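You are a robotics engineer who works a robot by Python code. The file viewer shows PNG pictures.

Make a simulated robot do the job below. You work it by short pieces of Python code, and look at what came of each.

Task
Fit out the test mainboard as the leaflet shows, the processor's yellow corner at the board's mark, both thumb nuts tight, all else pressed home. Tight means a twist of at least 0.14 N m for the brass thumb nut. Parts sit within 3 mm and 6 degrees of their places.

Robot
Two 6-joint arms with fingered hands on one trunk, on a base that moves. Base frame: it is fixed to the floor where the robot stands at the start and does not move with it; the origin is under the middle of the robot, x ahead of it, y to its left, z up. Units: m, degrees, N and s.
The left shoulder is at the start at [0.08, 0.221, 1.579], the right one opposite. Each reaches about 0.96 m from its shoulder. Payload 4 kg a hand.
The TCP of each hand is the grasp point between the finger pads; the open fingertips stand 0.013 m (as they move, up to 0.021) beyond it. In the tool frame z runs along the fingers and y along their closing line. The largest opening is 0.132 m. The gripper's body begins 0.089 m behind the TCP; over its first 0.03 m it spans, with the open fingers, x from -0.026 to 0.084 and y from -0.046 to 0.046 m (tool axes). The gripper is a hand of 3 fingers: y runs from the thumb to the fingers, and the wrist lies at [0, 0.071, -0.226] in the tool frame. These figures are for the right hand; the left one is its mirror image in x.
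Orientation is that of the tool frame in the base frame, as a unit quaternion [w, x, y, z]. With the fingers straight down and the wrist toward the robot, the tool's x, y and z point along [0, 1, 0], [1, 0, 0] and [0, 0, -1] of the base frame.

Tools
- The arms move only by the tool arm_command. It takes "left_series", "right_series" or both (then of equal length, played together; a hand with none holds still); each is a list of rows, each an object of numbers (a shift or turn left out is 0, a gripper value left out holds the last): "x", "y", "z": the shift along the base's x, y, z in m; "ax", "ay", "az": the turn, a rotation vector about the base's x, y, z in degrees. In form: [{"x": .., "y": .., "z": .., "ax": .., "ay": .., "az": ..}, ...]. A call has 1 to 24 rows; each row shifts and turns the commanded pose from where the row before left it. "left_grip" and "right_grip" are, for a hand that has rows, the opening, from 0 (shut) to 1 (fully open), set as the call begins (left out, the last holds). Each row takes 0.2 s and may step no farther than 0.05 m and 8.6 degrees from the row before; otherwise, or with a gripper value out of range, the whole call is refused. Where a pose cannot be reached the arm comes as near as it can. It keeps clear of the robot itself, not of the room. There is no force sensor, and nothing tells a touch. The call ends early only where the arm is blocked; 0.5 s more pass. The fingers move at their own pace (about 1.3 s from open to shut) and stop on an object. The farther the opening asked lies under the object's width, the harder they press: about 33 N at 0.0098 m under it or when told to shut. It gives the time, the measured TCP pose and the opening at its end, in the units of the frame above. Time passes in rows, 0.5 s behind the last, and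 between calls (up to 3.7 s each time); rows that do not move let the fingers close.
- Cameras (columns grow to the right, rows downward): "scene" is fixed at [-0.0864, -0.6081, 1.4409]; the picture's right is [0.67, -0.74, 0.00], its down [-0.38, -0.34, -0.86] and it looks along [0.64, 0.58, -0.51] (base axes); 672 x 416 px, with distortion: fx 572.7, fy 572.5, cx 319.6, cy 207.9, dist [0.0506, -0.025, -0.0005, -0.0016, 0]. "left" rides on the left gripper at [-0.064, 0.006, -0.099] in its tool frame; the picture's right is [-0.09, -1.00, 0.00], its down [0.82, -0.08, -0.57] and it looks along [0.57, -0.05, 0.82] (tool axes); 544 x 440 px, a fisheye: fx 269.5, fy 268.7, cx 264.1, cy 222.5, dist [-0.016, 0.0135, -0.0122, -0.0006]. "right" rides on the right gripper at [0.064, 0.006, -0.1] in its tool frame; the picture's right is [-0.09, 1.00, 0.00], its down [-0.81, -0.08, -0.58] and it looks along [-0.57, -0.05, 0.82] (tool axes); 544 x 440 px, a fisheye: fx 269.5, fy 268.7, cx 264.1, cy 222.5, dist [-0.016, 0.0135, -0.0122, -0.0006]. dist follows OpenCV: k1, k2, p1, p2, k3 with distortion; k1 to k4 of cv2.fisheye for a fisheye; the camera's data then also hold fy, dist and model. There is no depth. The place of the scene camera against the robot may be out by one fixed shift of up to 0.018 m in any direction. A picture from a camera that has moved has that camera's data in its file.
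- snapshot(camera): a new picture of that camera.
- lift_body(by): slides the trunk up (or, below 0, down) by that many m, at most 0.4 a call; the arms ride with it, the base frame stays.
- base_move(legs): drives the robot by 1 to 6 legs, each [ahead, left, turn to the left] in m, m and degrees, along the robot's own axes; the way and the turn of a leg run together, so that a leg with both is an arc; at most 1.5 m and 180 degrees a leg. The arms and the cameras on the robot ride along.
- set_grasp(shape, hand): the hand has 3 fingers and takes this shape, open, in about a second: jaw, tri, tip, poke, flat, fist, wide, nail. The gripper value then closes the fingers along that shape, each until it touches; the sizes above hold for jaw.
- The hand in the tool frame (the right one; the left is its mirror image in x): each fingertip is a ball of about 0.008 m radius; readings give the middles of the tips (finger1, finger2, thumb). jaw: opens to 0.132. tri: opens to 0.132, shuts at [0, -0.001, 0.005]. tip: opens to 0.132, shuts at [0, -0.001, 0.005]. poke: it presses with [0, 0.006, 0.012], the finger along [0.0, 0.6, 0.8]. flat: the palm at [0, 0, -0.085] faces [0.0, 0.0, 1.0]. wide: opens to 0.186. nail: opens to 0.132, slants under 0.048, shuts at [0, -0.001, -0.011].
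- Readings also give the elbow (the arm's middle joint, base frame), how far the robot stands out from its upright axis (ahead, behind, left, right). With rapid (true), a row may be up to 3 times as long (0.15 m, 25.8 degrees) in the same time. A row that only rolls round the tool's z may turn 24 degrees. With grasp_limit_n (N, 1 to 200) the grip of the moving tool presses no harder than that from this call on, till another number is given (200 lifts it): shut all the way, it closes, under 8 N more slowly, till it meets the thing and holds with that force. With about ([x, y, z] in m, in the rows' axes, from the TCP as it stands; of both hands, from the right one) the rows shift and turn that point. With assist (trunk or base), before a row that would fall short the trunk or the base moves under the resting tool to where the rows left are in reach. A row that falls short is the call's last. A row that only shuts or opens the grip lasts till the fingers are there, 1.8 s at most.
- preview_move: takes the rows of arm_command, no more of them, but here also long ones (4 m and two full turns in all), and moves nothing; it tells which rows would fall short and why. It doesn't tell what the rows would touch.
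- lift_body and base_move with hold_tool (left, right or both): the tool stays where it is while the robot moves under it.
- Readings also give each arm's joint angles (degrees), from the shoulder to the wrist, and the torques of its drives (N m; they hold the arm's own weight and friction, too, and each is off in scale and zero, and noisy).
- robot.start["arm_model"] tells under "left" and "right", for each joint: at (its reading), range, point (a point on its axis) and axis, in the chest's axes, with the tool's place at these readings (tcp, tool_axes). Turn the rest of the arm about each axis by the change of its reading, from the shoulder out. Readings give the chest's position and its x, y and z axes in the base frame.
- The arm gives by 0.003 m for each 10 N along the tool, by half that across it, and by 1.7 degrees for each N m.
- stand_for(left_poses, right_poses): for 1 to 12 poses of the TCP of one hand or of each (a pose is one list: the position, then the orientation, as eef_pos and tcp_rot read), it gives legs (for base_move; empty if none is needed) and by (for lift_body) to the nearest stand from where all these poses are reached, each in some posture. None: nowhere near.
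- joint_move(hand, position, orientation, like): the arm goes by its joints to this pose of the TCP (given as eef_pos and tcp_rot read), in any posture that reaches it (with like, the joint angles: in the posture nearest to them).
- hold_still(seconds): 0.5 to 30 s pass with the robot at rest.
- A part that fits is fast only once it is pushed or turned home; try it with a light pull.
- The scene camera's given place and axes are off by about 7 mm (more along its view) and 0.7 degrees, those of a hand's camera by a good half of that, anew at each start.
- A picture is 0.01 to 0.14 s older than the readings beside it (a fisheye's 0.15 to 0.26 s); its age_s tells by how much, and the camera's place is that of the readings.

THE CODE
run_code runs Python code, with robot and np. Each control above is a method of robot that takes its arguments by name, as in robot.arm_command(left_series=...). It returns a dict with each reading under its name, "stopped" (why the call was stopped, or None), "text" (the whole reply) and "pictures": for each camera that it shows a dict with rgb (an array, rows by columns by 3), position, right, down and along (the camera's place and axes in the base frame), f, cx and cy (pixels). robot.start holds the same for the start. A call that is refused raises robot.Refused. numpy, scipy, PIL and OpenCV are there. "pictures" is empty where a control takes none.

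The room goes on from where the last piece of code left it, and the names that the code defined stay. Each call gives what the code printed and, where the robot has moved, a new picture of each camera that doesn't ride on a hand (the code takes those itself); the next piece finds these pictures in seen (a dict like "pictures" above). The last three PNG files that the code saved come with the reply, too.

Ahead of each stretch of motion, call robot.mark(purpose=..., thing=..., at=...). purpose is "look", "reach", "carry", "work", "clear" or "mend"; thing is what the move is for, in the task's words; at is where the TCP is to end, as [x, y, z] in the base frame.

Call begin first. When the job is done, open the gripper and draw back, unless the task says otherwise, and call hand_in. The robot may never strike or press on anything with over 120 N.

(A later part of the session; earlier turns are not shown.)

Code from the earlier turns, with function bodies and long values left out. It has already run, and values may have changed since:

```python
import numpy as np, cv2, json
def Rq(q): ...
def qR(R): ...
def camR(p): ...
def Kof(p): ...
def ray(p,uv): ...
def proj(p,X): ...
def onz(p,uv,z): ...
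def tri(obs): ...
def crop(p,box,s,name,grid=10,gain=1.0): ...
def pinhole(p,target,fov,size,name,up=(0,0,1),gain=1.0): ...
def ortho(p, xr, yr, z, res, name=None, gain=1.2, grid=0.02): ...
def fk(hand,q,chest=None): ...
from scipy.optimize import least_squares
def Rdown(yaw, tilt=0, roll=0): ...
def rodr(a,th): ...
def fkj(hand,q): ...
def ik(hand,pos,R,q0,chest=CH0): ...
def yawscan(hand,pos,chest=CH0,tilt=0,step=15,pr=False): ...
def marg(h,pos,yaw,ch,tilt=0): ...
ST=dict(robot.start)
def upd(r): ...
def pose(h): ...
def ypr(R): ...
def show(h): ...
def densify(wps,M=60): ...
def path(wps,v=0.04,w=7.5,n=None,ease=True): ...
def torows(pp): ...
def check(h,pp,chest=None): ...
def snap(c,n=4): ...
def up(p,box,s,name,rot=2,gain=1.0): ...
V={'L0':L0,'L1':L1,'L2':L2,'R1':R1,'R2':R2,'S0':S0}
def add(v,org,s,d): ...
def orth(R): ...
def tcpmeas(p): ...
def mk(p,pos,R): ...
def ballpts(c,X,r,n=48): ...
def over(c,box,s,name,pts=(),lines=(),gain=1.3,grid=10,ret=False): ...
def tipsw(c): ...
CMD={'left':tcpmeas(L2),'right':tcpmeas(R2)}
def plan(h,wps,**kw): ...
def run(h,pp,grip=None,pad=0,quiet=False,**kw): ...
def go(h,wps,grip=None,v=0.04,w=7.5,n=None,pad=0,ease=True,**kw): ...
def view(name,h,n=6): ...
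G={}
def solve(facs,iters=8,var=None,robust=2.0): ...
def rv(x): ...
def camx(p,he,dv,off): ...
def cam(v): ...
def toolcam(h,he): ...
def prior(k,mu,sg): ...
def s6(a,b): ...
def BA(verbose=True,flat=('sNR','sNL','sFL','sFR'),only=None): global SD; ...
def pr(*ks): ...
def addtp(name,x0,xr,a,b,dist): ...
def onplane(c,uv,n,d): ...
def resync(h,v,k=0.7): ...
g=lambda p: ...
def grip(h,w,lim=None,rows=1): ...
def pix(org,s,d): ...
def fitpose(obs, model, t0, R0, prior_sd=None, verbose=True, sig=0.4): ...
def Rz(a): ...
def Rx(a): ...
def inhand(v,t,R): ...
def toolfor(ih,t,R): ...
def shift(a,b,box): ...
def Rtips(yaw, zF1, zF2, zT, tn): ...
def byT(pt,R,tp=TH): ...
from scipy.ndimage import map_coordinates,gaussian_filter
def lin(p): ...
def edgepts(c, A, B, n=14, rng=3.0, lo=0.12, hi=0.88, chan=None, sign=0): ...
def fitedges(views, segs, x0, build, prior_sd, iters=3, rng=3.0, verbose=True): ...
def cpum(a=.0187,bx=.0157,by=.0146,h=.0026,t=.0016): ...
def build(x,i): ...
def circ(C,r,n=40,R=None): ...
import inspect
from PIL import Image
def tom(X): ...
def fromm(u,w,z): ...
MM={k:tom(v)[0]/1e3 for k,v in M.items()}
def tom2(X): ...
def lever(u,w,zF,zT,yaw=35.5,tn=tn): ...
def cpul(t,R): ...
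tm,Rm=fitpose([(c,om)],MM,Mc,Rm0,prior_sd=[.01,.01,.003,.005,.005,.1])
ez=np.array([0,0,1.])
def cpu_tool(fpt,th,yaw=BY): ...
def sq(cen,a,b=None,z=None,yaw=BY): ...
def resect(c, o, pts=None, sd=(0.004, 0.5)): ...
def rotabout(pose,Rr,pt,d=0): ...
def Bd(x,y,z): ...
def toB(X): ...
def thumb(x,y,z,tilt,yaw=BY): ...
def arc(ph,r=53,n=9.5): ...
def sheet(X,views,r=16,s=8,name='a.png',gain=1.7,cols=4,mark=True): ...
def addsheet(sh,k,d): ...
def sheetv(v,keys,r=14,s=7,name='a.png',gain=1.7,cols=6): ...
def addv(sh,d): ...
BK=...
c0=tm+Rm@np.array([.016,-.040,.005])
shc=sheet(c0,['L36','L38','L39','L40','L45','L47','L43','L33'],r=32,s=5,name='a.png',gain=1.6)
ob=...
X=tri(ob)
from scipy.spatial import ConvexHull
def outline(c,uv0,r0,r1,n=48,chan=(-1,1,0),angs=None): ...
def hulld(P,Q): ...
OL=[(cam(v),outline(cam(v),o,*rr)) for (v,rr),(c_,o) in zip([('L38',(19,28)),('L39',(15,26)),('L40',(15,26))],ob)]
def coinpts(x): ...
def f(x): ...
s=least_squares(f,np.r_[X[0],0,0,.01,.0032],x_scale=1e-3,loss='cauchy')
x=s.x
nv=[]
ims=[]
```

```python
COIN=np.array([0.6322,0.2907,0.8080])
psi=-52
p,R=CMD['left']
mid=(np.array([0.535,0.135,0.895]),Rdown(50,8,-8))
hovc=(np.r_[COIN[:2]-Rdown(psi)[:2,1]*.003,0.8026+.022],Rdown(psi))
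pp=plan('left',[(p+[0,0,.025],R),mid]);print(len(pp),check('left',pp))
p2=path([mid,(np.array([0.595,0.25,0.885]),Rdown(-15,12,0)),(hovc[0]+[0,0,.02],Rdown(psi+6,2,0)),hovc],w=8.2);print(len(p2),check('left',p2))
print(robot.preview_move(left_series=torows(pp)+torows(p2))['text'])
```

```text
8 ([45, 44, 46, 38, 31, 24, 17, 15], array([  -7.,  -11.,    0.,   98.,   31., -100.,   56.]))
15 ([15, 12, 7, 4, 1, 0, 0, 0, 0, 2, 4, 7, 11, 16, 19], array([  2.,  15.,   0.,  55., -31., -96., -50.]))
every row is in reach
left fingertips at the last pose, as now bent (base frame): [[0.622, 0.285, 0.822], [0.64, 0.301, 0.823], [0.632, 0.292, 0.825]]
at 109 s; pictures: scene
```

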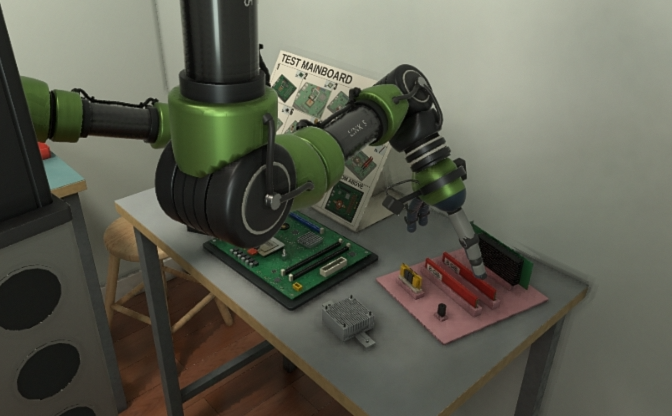

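```python
mid=(np.array([0.535,0.135,0.895]),Rdown(50,14,-10))
pp=plan('left',[(p+[0,0,.025],R),mid])
p2=path([mid,(np.array([0.57,0.20,0.89]),Rdown(10,22,0)),(np.array([0.605,0.26,0.872]),Rdown(-22,16,3)),(hovc[0]+[0,0,.015],Rdown(psi+5,2,0)),hovc],w=8.3);print(len(p2),check('left',pp),check('left',p2))
robot.mark(purpose='clear',thing='load frame',at=list(mid[0]))
run('left',pp)
robot.mark(purpose='reach',thing='coin cell',at=list(hovc[0]))
upd(robot.set_grasp(shape='nail',hand='left'))
view('L49','left')
run('left',p2,grip=0.020,pad=3,grasp_limit_n=30)
view('L50','left');c=cam('L50');print(ST['left_fingertips'])
Image.fromarray(V['L49']['rgb']).resize((1088,880),Image.LANCZOS).save('b.png')
over(c,(160,60,400,300),4,'a.png',lines=[[tm+Rm@MM[k] for k in ['mFR','mNR','mNL','mFL','mFR']],circ(COIN,.01)],pts=[tipsw(c)],gain=1.6)
```

```text
15 ([45, 44, 45, 40, 34, 28, 23, 20], array([-10., -14.,   0., 101.,  27., -94.,  56.])) ([20, 18, 14, 12, 10, 9, 8, 7, 8, 9, 9, 11, 13, 16, 19], array([  2.,  15.,   0.,  55., -31., -96., -50.]))
left t111.0 at [0.5371 0.1341 0.8949] err mm [ 2.1 -0.9 -0.1] deg [-0.27 -0.18  0.1 ] w 0.0 q [-9.6, -14.0, 0.0, 101.4, 26.9, -93.4, 55.2] tau [0.92, 4.16, 0.4, 6.57, 0.18, -0.1, -0.14] stopped None
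left t115.4 at [0.6293 0.2946 0.8255] err mm [-1.1  1.5  0.9] deg [0.03 0.25 0.07] w 0.0198 q [2.3, 14.6, 0.0, 56.0, -31.6, -95.9, -50.2] tau [1.27, 13.09, 1.05, 5.78, -0.49, -0.38, -0.11] stopped None
[[-0.0114, 0.0175, -0.0117], [0.0117, 0.0183, -0.0105], [-0.0005, -0.0189, -0.0118]]
at 115 s; pictures: scene, b.png, a.png
```

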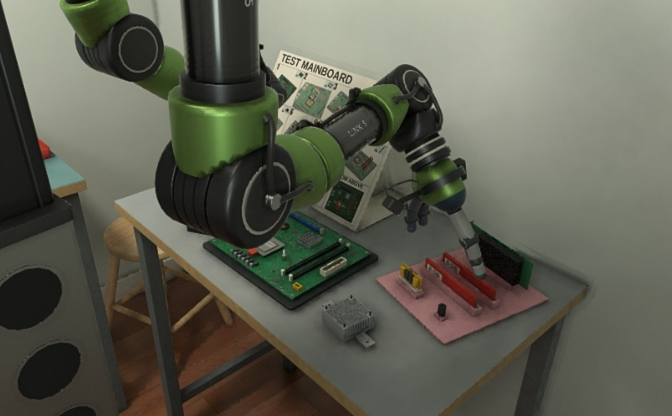

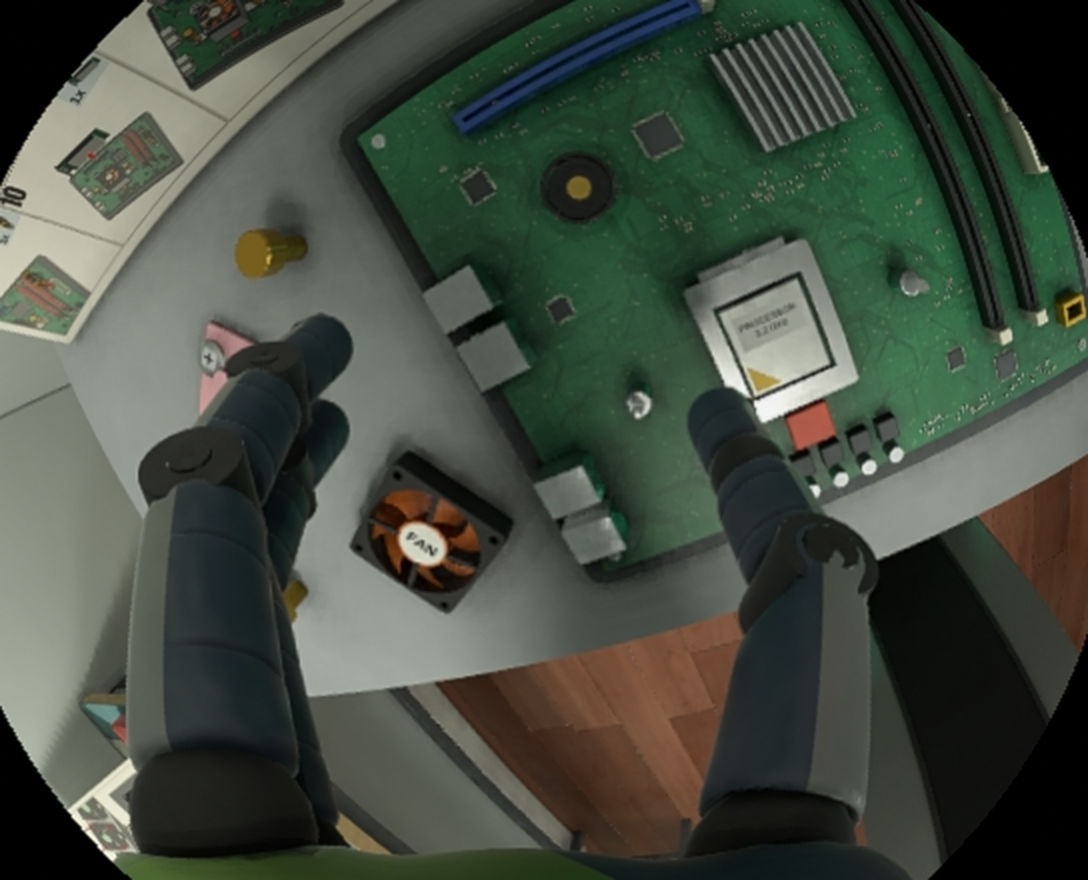

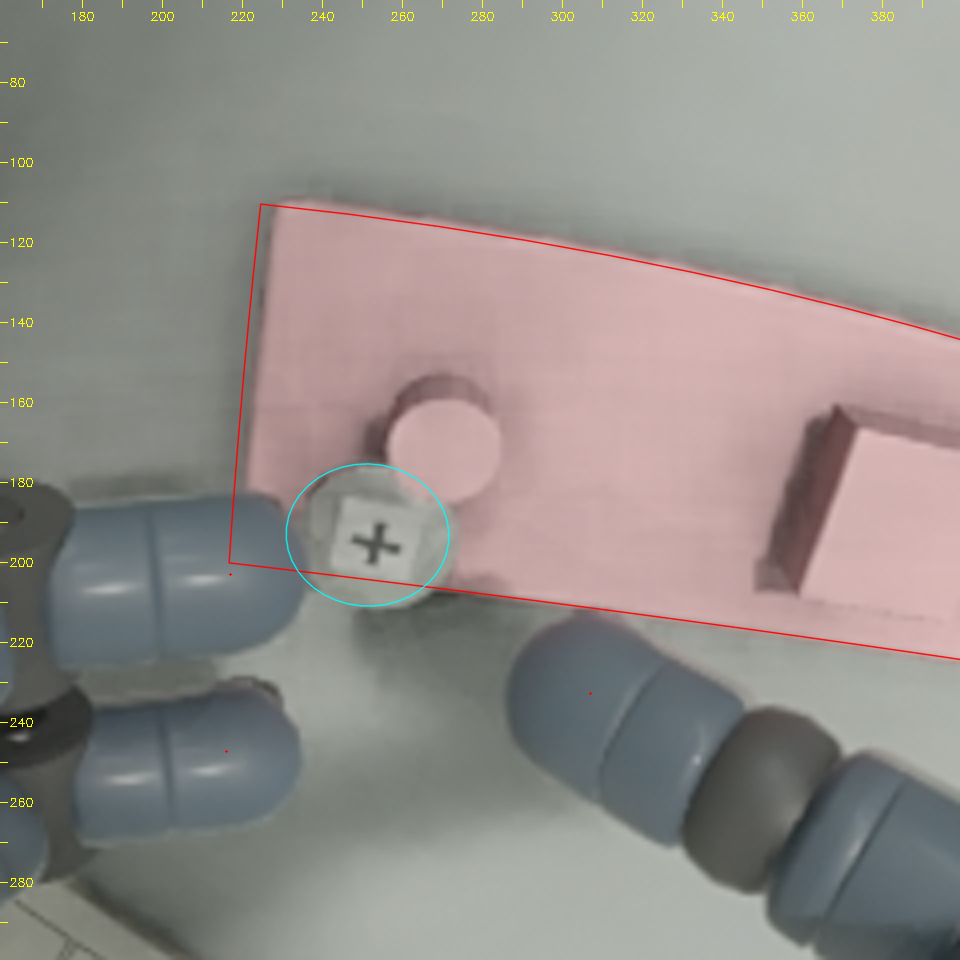

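```python
crop(c,(340,110,500,260),6,'a.png',gain=1.5)
crop(c,(200,140,330,270),8,'b.png',gain=1.5)
```

```text
at 115 s; pictures: a.png, b.png
```

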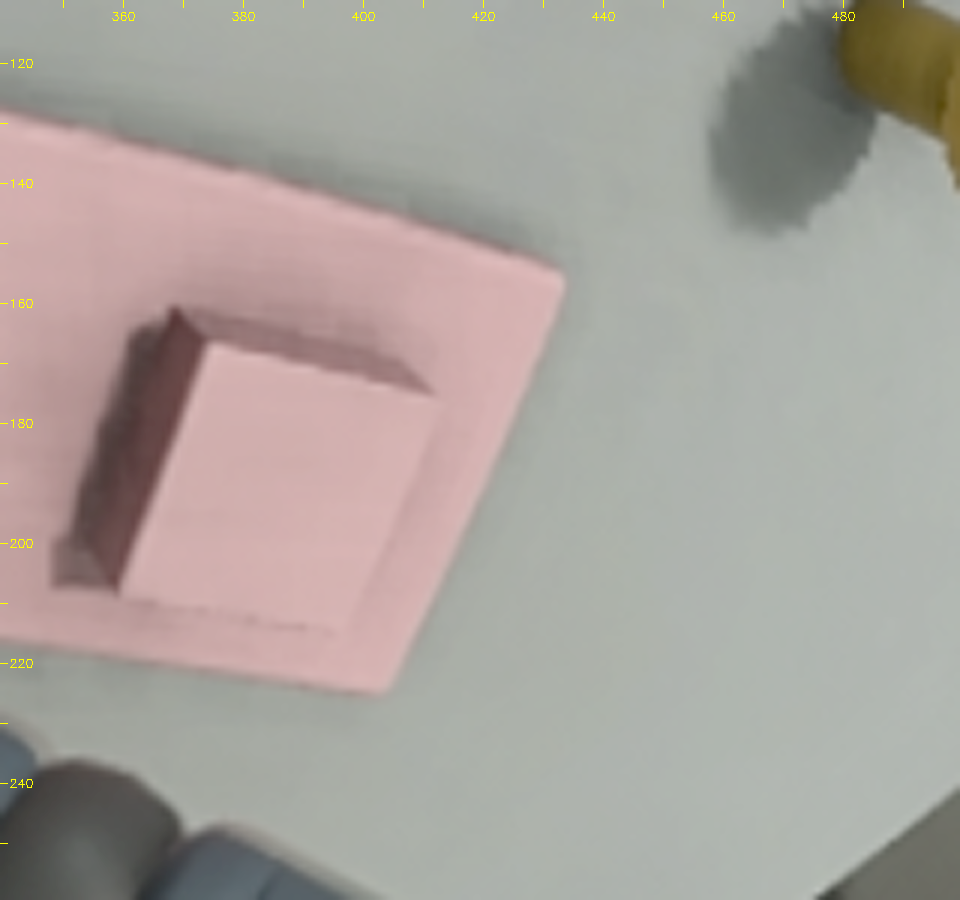

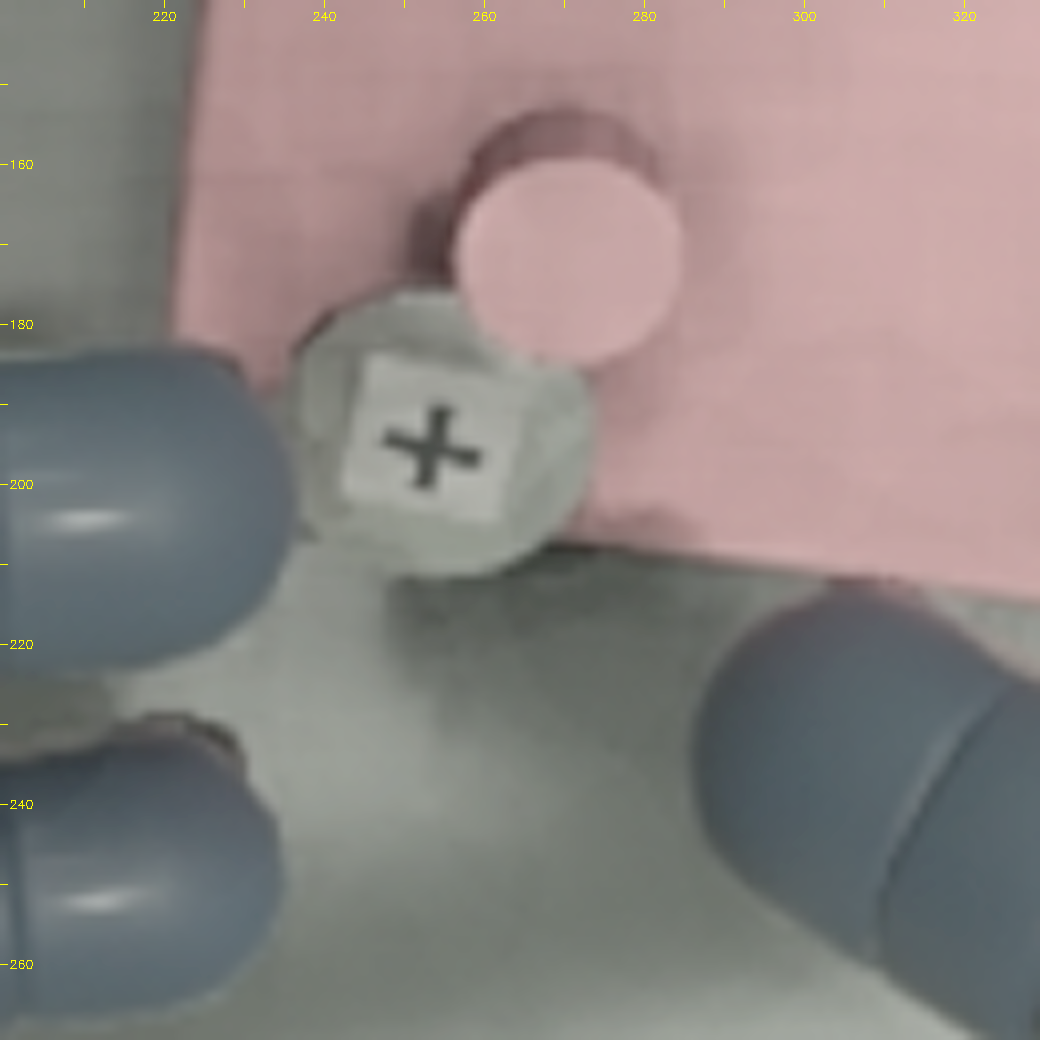

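```python
om=pix((160,60),4,dict(mNR=(279,203)));om.update(pix((340,110),6,dict(mNL=(567,277),mFL=(388,694),pedNR=(208,342),pedFR=(119,597),pedNL=(439,397))));om.update(pix((200,140),8,dict(post=(570,262))))
tm5,Rm5=fitpose([(c,om)],MM,tm,Rm,prior_sd=[.01,.01,.003,.005,.005,.1])
uv=pix((200,140),8,dict(a=(432,448)))['a'];tt,Rt=c['tcp']
for h in(.0032,.004,.0045):
    X=onz(c,uv,tm5[2]+h)[0];print(h,((X-tm5)@Rm5*1e3).round(1),'in tool',(Rt.T@(X-tt)*1e3).round(1))
print('tool above mat',tt[2]-tm5[2],'mat normal in tool',Rt.T@Rm5[:,2], 'tips',((np.array(tipsw(c))-tm5)@Rm5*1e3).round(1))
```

```text
t [0.5974 0.314  0.8045] ypr [ 3.447e+01 -1.600e-01 -1.000e-02] sd [0.12 0.22 0.36] [0.26 0.27 0.17] rms px 0.46
0.0032 [ 16.4 -37.7   3.1] in tool [ 0.8  3.5 17.7]
0.004 [ 16.  -37.7   3.9] in tool [ 0.3  3.5 16.9]
0.0045 [ 15.7 -37.7   4.4] in tool [ 0.   3.5 16.4]
tool above mat 0.020934428928856108 mat normal in tool [-0.00584025 -0.00277457 -0.9999791 ] tips [[  5.3 -52.5  32.6]
 [ 28.4 -51.8  31.3]
 [ 13.9 -15.4  32.7]]
at 115 s; pictures: none, as the robot has not moved
```

```python
p,R=CMD['left'];tg=(p+R[:,0]*.0004+R[:,1]*.0003-ez*.0226,R)
robot.mark(purpose='reach',thing='coin cell',at=list(tg[0]))
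run('left',[(p,R)]+[(p+(tg[0]-p)*k,R) for k in(.4,.75,.93,1)],pad=2)
view('L51','left');c=cam('L51');print(ST['left_fingertips'])
crop(c,(190,100,470,290),4,'a.png',gain=1.5)
```

```text
left t116.7 at [0.6311 0.2931 0.8032] err mm [0.2 0.  1.2] deg [-0.07  0.22  0.28] w 0.0202 q [2.4, 17.5, 0.0, 47.4, -31.4, -91.1, -47.3] tau [0.63, 13.65, 0.32, 5.27, -0.31, -0.17, -0.14] stopped None
[[-0.0114, 0.0175, -0.0117], [0.0117, 0.0183, -0.0105], [-0.0005, -0.0189, -0.0118]]
at 117 s; pictures: scene, a.png
```

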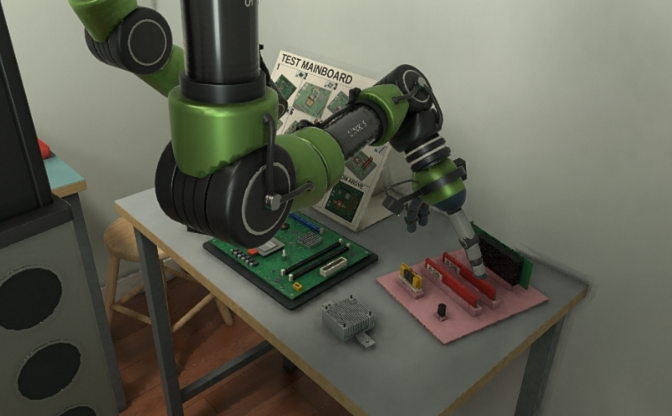

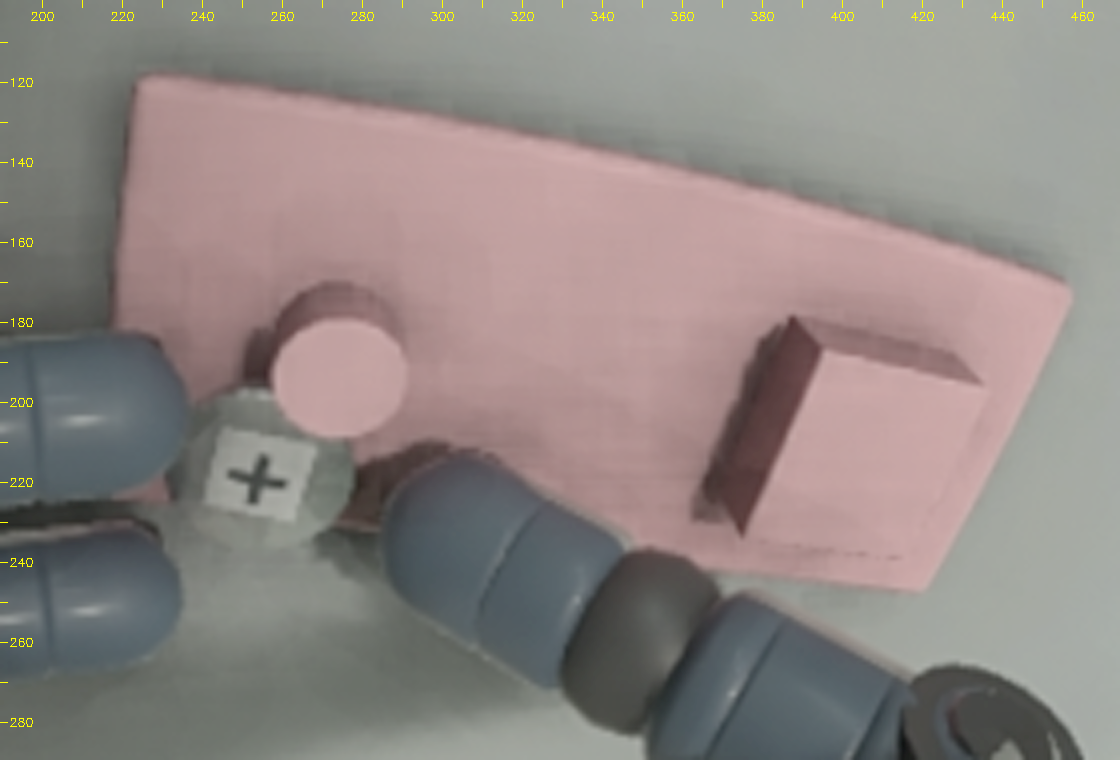

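```python
om=pix((190,100),4,dict(mNR=(138,78),mNL=(1074,288),mFL=(927,592),pedNR=(823,348),pedFR=(745,537),pedNL=(986,385),post=(341,378)))
tm6,Rm6=fitpose([(c,om)],MM,tm,Rm,prior_sd=[.01,.01,.003,.005,.005,.1])
uv=pix((190,100),4,dict(a=(258,479)))['a'];tt,Rt=c['tcp']
for h in(.0032,.004):
    X=onz(c,uv,tm6[2]+h)[0];print(h,((X-tm6)@Rm6*1e3).round(1),'in tool',(Rt.T@(X-tt)*1e3).round(1))
print('tool above mat',tt[2]-tm6[2], 'tips',((np.array(tipsw(c))-tm6)@Rm6*1e3).round(1))
print('tool in mat frame before/after',((cam('L50')['tcp'][0]-tm5)@Rm5*1e3).round(2),((tt-tm6)@Rm6*1e3).round(2))
```

```text
t [0.5977 0.3125 0.8049] ypr [ 3.465e+01 -3.100e-01 -1.000e-02] sd [0.12 0.17 0.26] [0.27 0.31 0.16] rms px 0.53
0.0032 [ 16.5 -37.5   3.1] in tool [-0.3  2.8 -4.6]
0.004 [ 16.  -37.6   3.9] in tool [-0.8  2.8 -5.4]
tool above mat -0.0013855763624511797 tips [[  6.4 -52.9  10.3]
 [ 29.5 -52.2   8.9]
 [ 15.  -15.9  10.4]]
tool in mat frame before/after [ 15.54 -34.24  20.88] [ 16.58 -34.65  -1.48]
at 117 s; pictures: none, as the robot has not moved
```

```python
p,R=CMD['left'];tg=(p-R[:,0]*.0005-R[:,1]*.0003-ez*.0005,R)
robot.mark(purpose='reach',thing='coin cell',at=list(tg[0]))
run('left',[(p,R),tg],grip=0,pad=7,grasp_limit_n=5)
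view('L52','left');c=cam('L52');print(ST['left_fingertips'])
crop(c,(190,160,340,290),7,'a.png',gain=1.5)
```

```text
left t119.1 at [0.6314 0.2928 0.8027] err mm [ 1.1 -0.2  1.2] deg [0.07 0.15 0.28] w 0.0087 q [2.3, 17.5, 0.0, 47.4, -31.4, -91.1, -47.2] tau [1.27, 12.13, 0.33, 4.2, -0.26, -0.22, -0.23] stopped None
[[-0.0117, 0.0116, -0.0114], [0.0115, 0.0113, -0.0099], [0.0004, -0.0133, -0.0129]]
at 119 s; pictures: scene, a.png
```

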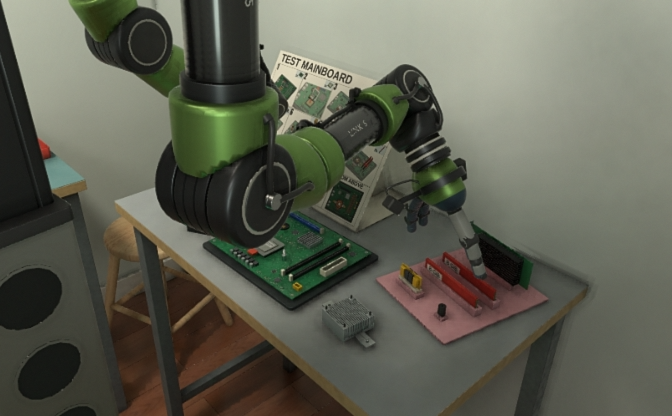

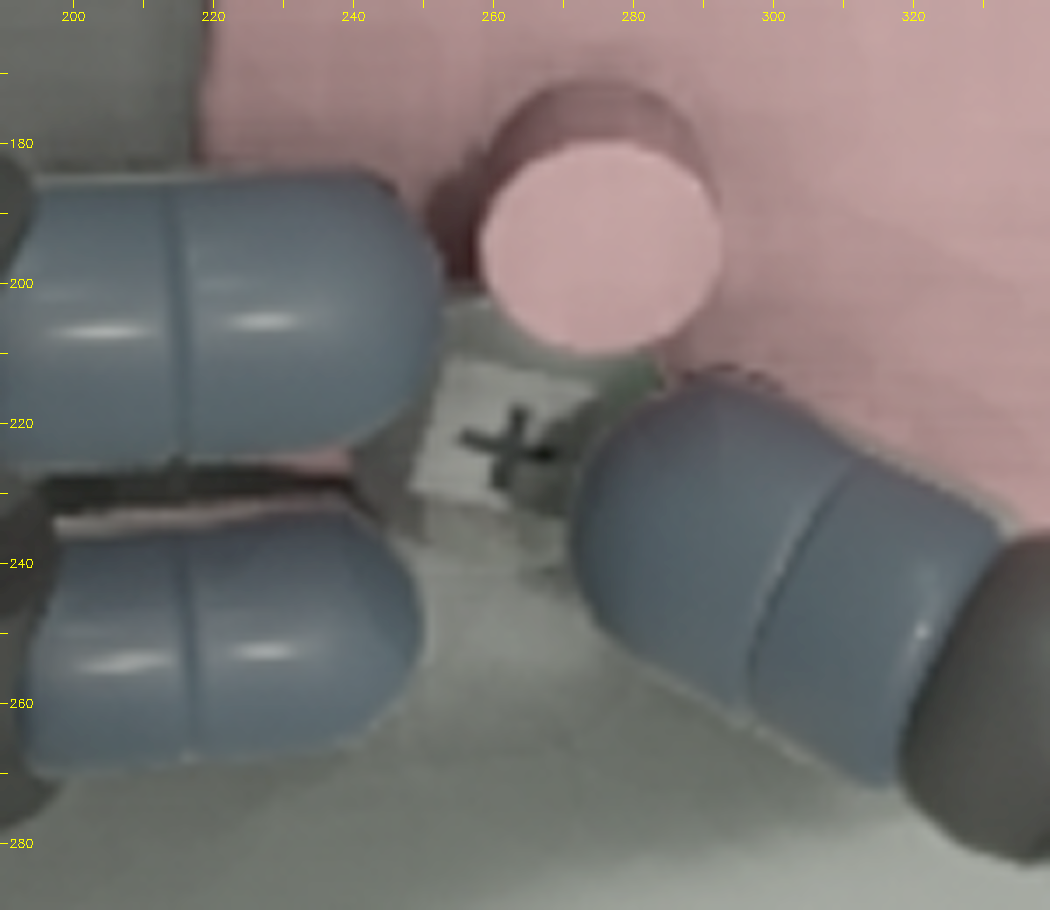

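```python
p,R=CMD['left']
robot.mark(purpose='carry',thing='coin cell',at=list(p+ez*.012))
run('left',[(p,R),(p+ez*.005,R),(p+ez*.012,R)],pad=2)
view('L53','left');c=cam('L53');print(ST['left_fingertips'])
crop(c,(190,160,340,290),7,'a.png',gain=1.5)
```

```text
left t120.0 at [0.6321 0.2935 0.8132] err mm [ 1.8  0.5 -0.3] deg [-0.07  0.22  0.28] w 0.0074 q [2.3, 16.2, 0.0, 51.4, -31.4, -93.4, -48.7] tau [1.61, 13.09, 0.39, 5.51, -0.5, -0.42, -0.26] stopped None
[[-0.0121, 0.0115, -0.0105], [0.0113, 0.0108, -0.011], [0.0004, -0.0133, -0.0129]]
at 120 s; pictures: scene, a.png
```

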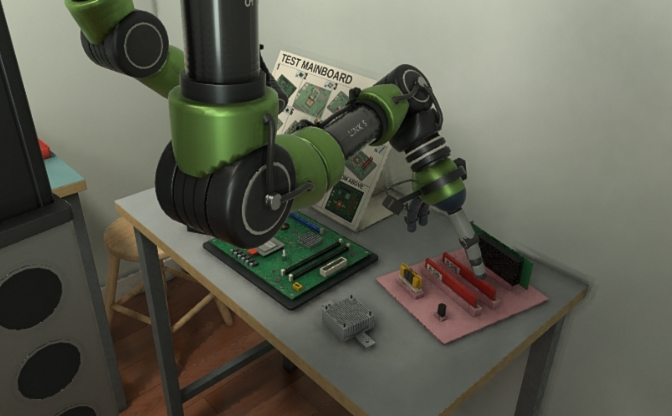

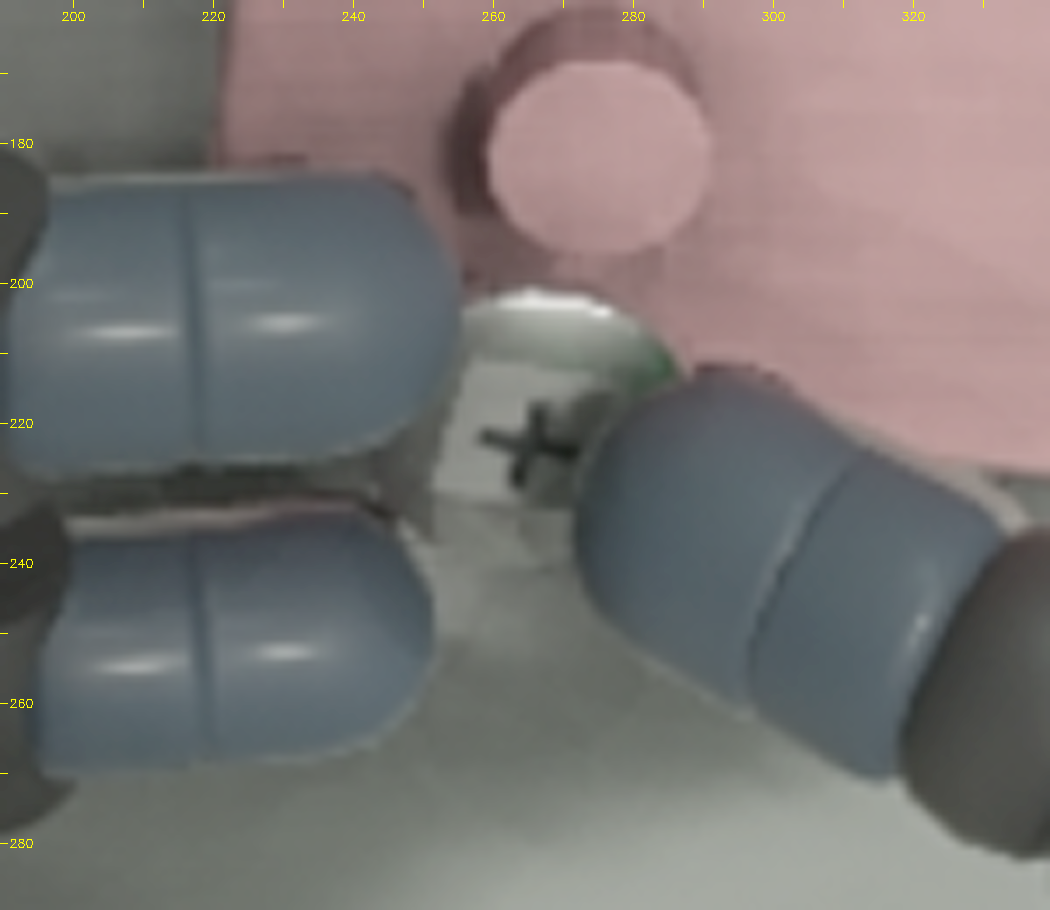

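```python
view('L54','left');c2=cam('L54')
print(shift(V['L53'],V['L54'],(254,200,274,236)))
tc=toolcam('left',G['he_left'])
uv=pix((190,160),7,dict(a=(532,445)))['a']
for z in (-.004,-.005,-.006,-.007): print(z,onplane(tc,uv,np.array([0,0,z]),np.array([0,0,1.])) if False else (lambda o,d:(o+d*(z-o[2])/d[2])*1e3)(tc['position'],ray(tc,[uv])[0]).round(2))
sh=sheet(G['coin'],['L48','L49','L47','L43','L1','L2','L3','R1'],r=32,s=5,name='a.png',gain=2.0);print(sh)
crop(V['L54'],(230,185,310,260),12,'b.png',gain=1.5)
```

```text
(array([-0.  , -0.02], dtype=float32), 1.0)
-0.004 [ 1.64 -2.23 -4.  ]
-0.005 [ 0.94 -2.15 -5.  ]
-0.006 [ 0.24 -2.07 -6.  ]
-0.007 [-0.46 -1.99 -7.  ]
({'L48': (171, 3), 'L49': (192, 62), 'L47': (42, 165), 'L43': (-16, 167), 'L1': (192, 82), 'L2': (116, -37), 'L3': (-144, 48), 'R1': (312, 32)}, 5)
at 120 s; pictures: a.png, b.png
```

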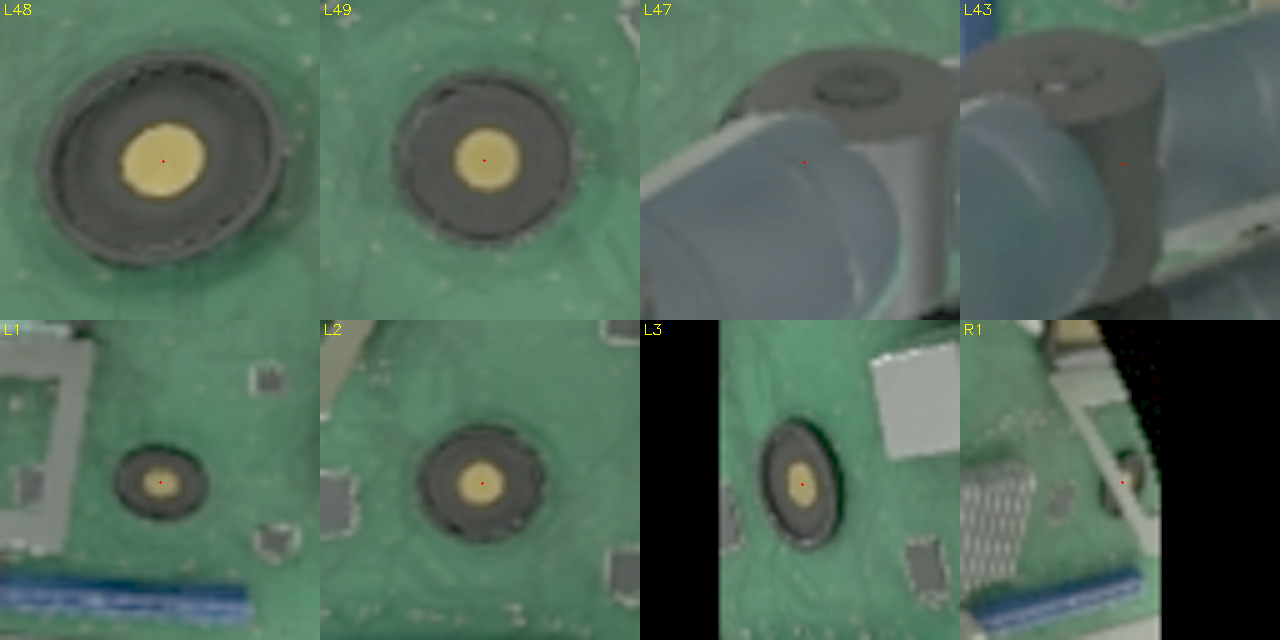

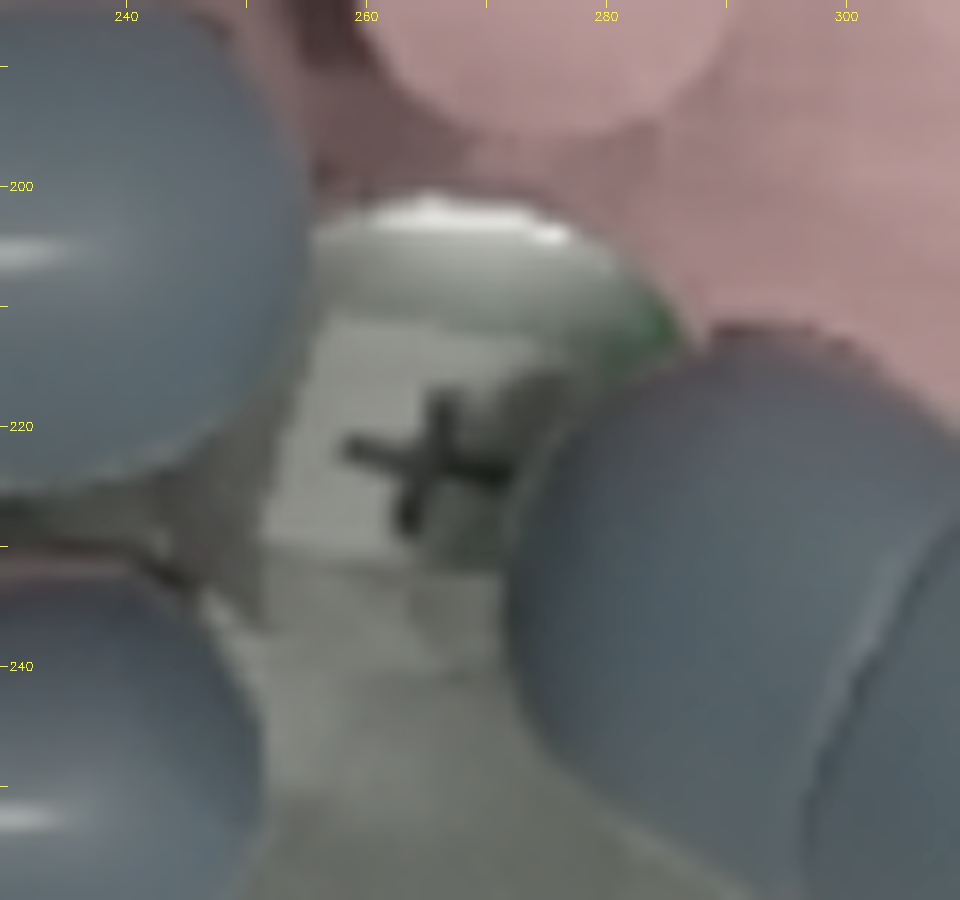

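```python
def two(a,ua,b,ub,s=2):
    X=tri([(cam(a),(np.array(ua)+.5)/s-.5),(cam(b),(np.array(ub)+.5)/s-.5)]);return toB(X[0])[0],X[1]
for nm,ua,ub in [('io1 FR',(229,92),(468,266)),('io1 FL',(162,104),(424,292)),('io1 NR',(221,154),(495,306)),('io2 NR',(220,243),(529,369)),('io2 NL',(159,251),(480,391)),('io3 FR',(225,389),(582,464))]:
    print(nm,two('L48',ua,'L49',ub))
ims=[]
for v in('L48','L49'):
    cc=cam(v);u=proj(cc,G['coin'])[0].round().astype(int)
    ims.append(over(cc,(u[0]-30,u[1]-30,u[0]+30,u[1]+30),9,'a.png',lines=[circ(G['coin']+ez*.0015,.012),circ(G['coin']+ez*.0015,.0105)],gain=2.2))
Image.fromarray(np.hstack(ims)).save('a.png')
for ps in(-70,-90,-105):
    print(ps,check('left',plan('left',[(np.array([.61,.2,.86]),Rdown((ps-52)/2)),(np.r_[G['coin'][:2],.825],Rdown(ps))])))
```

```text
io1 FR (array([66.8, 78.7, 11.7]), [0.1, 0.1])
io1 FL (array([65.9, 94.8, 17.7]), [0.8, 0.8])
io1 NR (array([50.3, 77.3, 13.5]), [0.5, 0.5])
io2 NR (array([27.4, 77.8, 11.6]), [0.6, 0.6])
io2 NL (array([27.4, 98.8,  9.1]), [0.1, 0.1])
io3 FR (array([-10.3,  78. ,  10.7]), [1.2, 1.2])
-70 ([21, 18, 14, 10, 9, 10, 11, 12], array([ -27.,   10.,    0.,   62.,  -27., -102.,  -42.]))
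-90 ([21, 19, 16, 14, 15, 17, 19, 20], array([-29.,   7.,   0.,  67., -34., -94., -58.]))
-105 ([21, 20, 18, 18, 17, 18, 21, 24, 26, 28], array([-30.,   4.,   0.,  70., -38., -87., -69.]))
at 120 s; pictures: a.png
```

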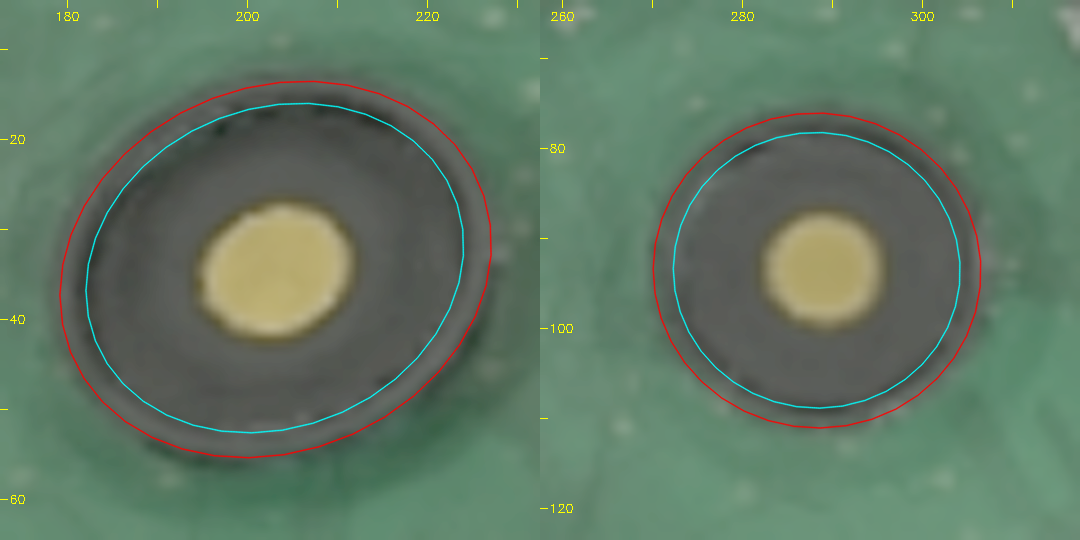

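```python
hc=np.array([.0003,-.0021,-.0059])
p,R=CMD['left'];Rh=Rdown(-85)
hov=(np.r_[(G['coin']-Rh@hc)[:2],0.8245],Rh)
pp=plan('left',[(p+[0,-.003,.02],R),(np.array([.615,.24,.85]),Rdown(-60)),(np.array([.59,.135,.848]),Rdown(-80)),(hov[0]+[0,.002,.010],Rh),hov],n=14)
print(check('left',pp))
robot.mark(purpose='carry',thing='coin cell',at=list(hov[0]))
run('left',pp,pad=3)
view('L55','left');c=cam('L55');print(ST['left_fingertips'])
over(c,(190,160,340,290),7,'a.png',lines=[circ(G['coin']+ez*.0018,.0123),circ(G['coin']+ez*.0018,.0107)],gain=1.8)
s55=sheetv('L55',BK,name='b.png')
```

```text
([21, 18, 16, 15, 14, 13, 13, 13, 13, 14, 14, 14, 15, 17, 18], array([-28.,   8.,   0.,  65., -33., -97., -54.]))
left t123.5 at [0.5833 0.0995 0.8239] err mm [ 0.5  0.1 -0.6] deg [-0.01  0.23  0.27] w 0.0002 q [-28.2, 8.0, 0.0, 64.7, -32.5, -96.4, -53.3] tau [1.08, 11.78, 0.62, 5.67, -0.61, -0.38, -0.18] stopped None
[[-0.0122, 0.0041, -0.0125], [0.0113, 0.0039, -0.0109], [0.0, -0.006, -0.013]]
at 124 s; pictures: scene, a.png, b.png
```

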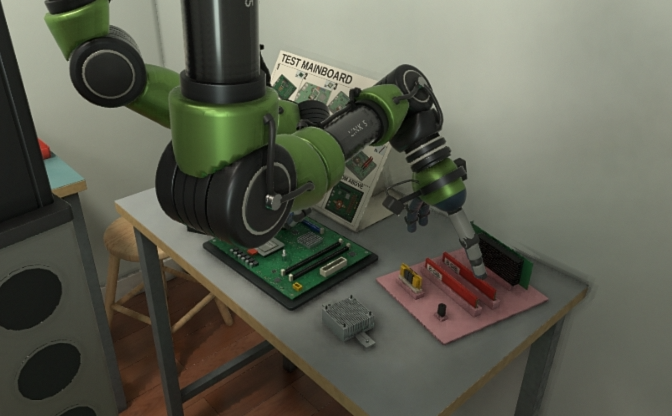

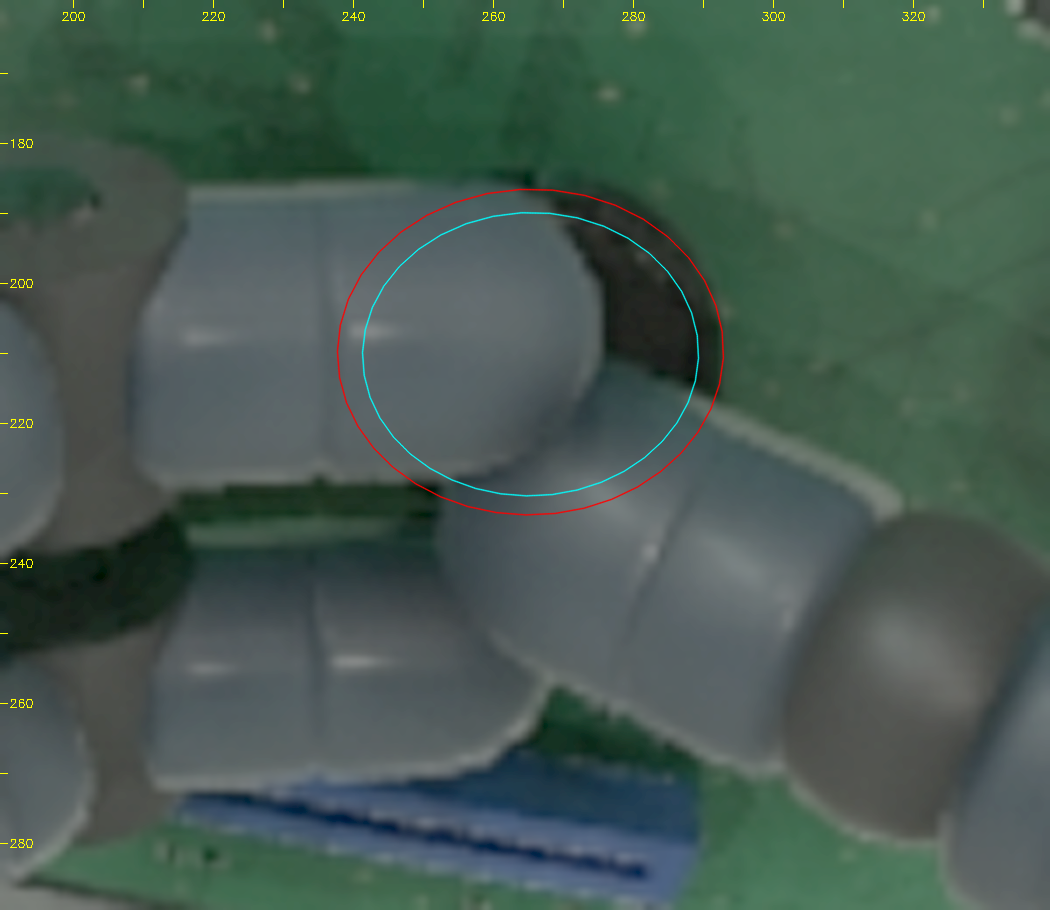

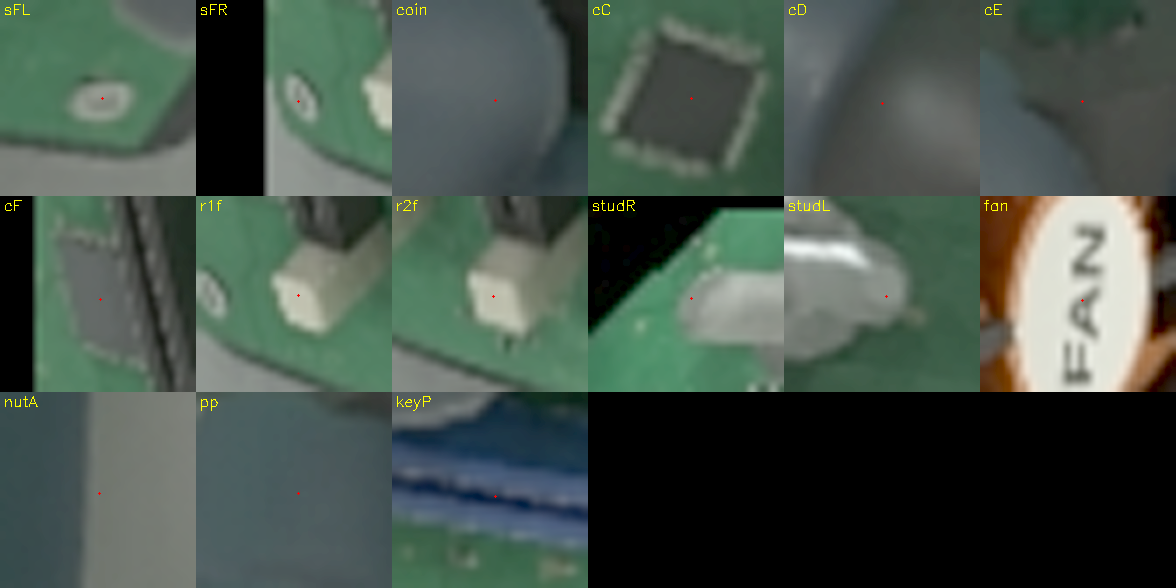

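```python
Image.fromarray(V['L55']['rgb']).resize((1088,880),Image.LANCZOS).save('b.png')
view('S2','scene');G['dv_S2']=G['dv_S0'];crop(V['S2'],(180,150,420,320),5,'a.png',gain=1.5)
crop(V['L55'],(280,200,400,330),8,'c.png',gain=1.7)
```

```text
at 124 s; pictures: b.png, a.png, c.png
```

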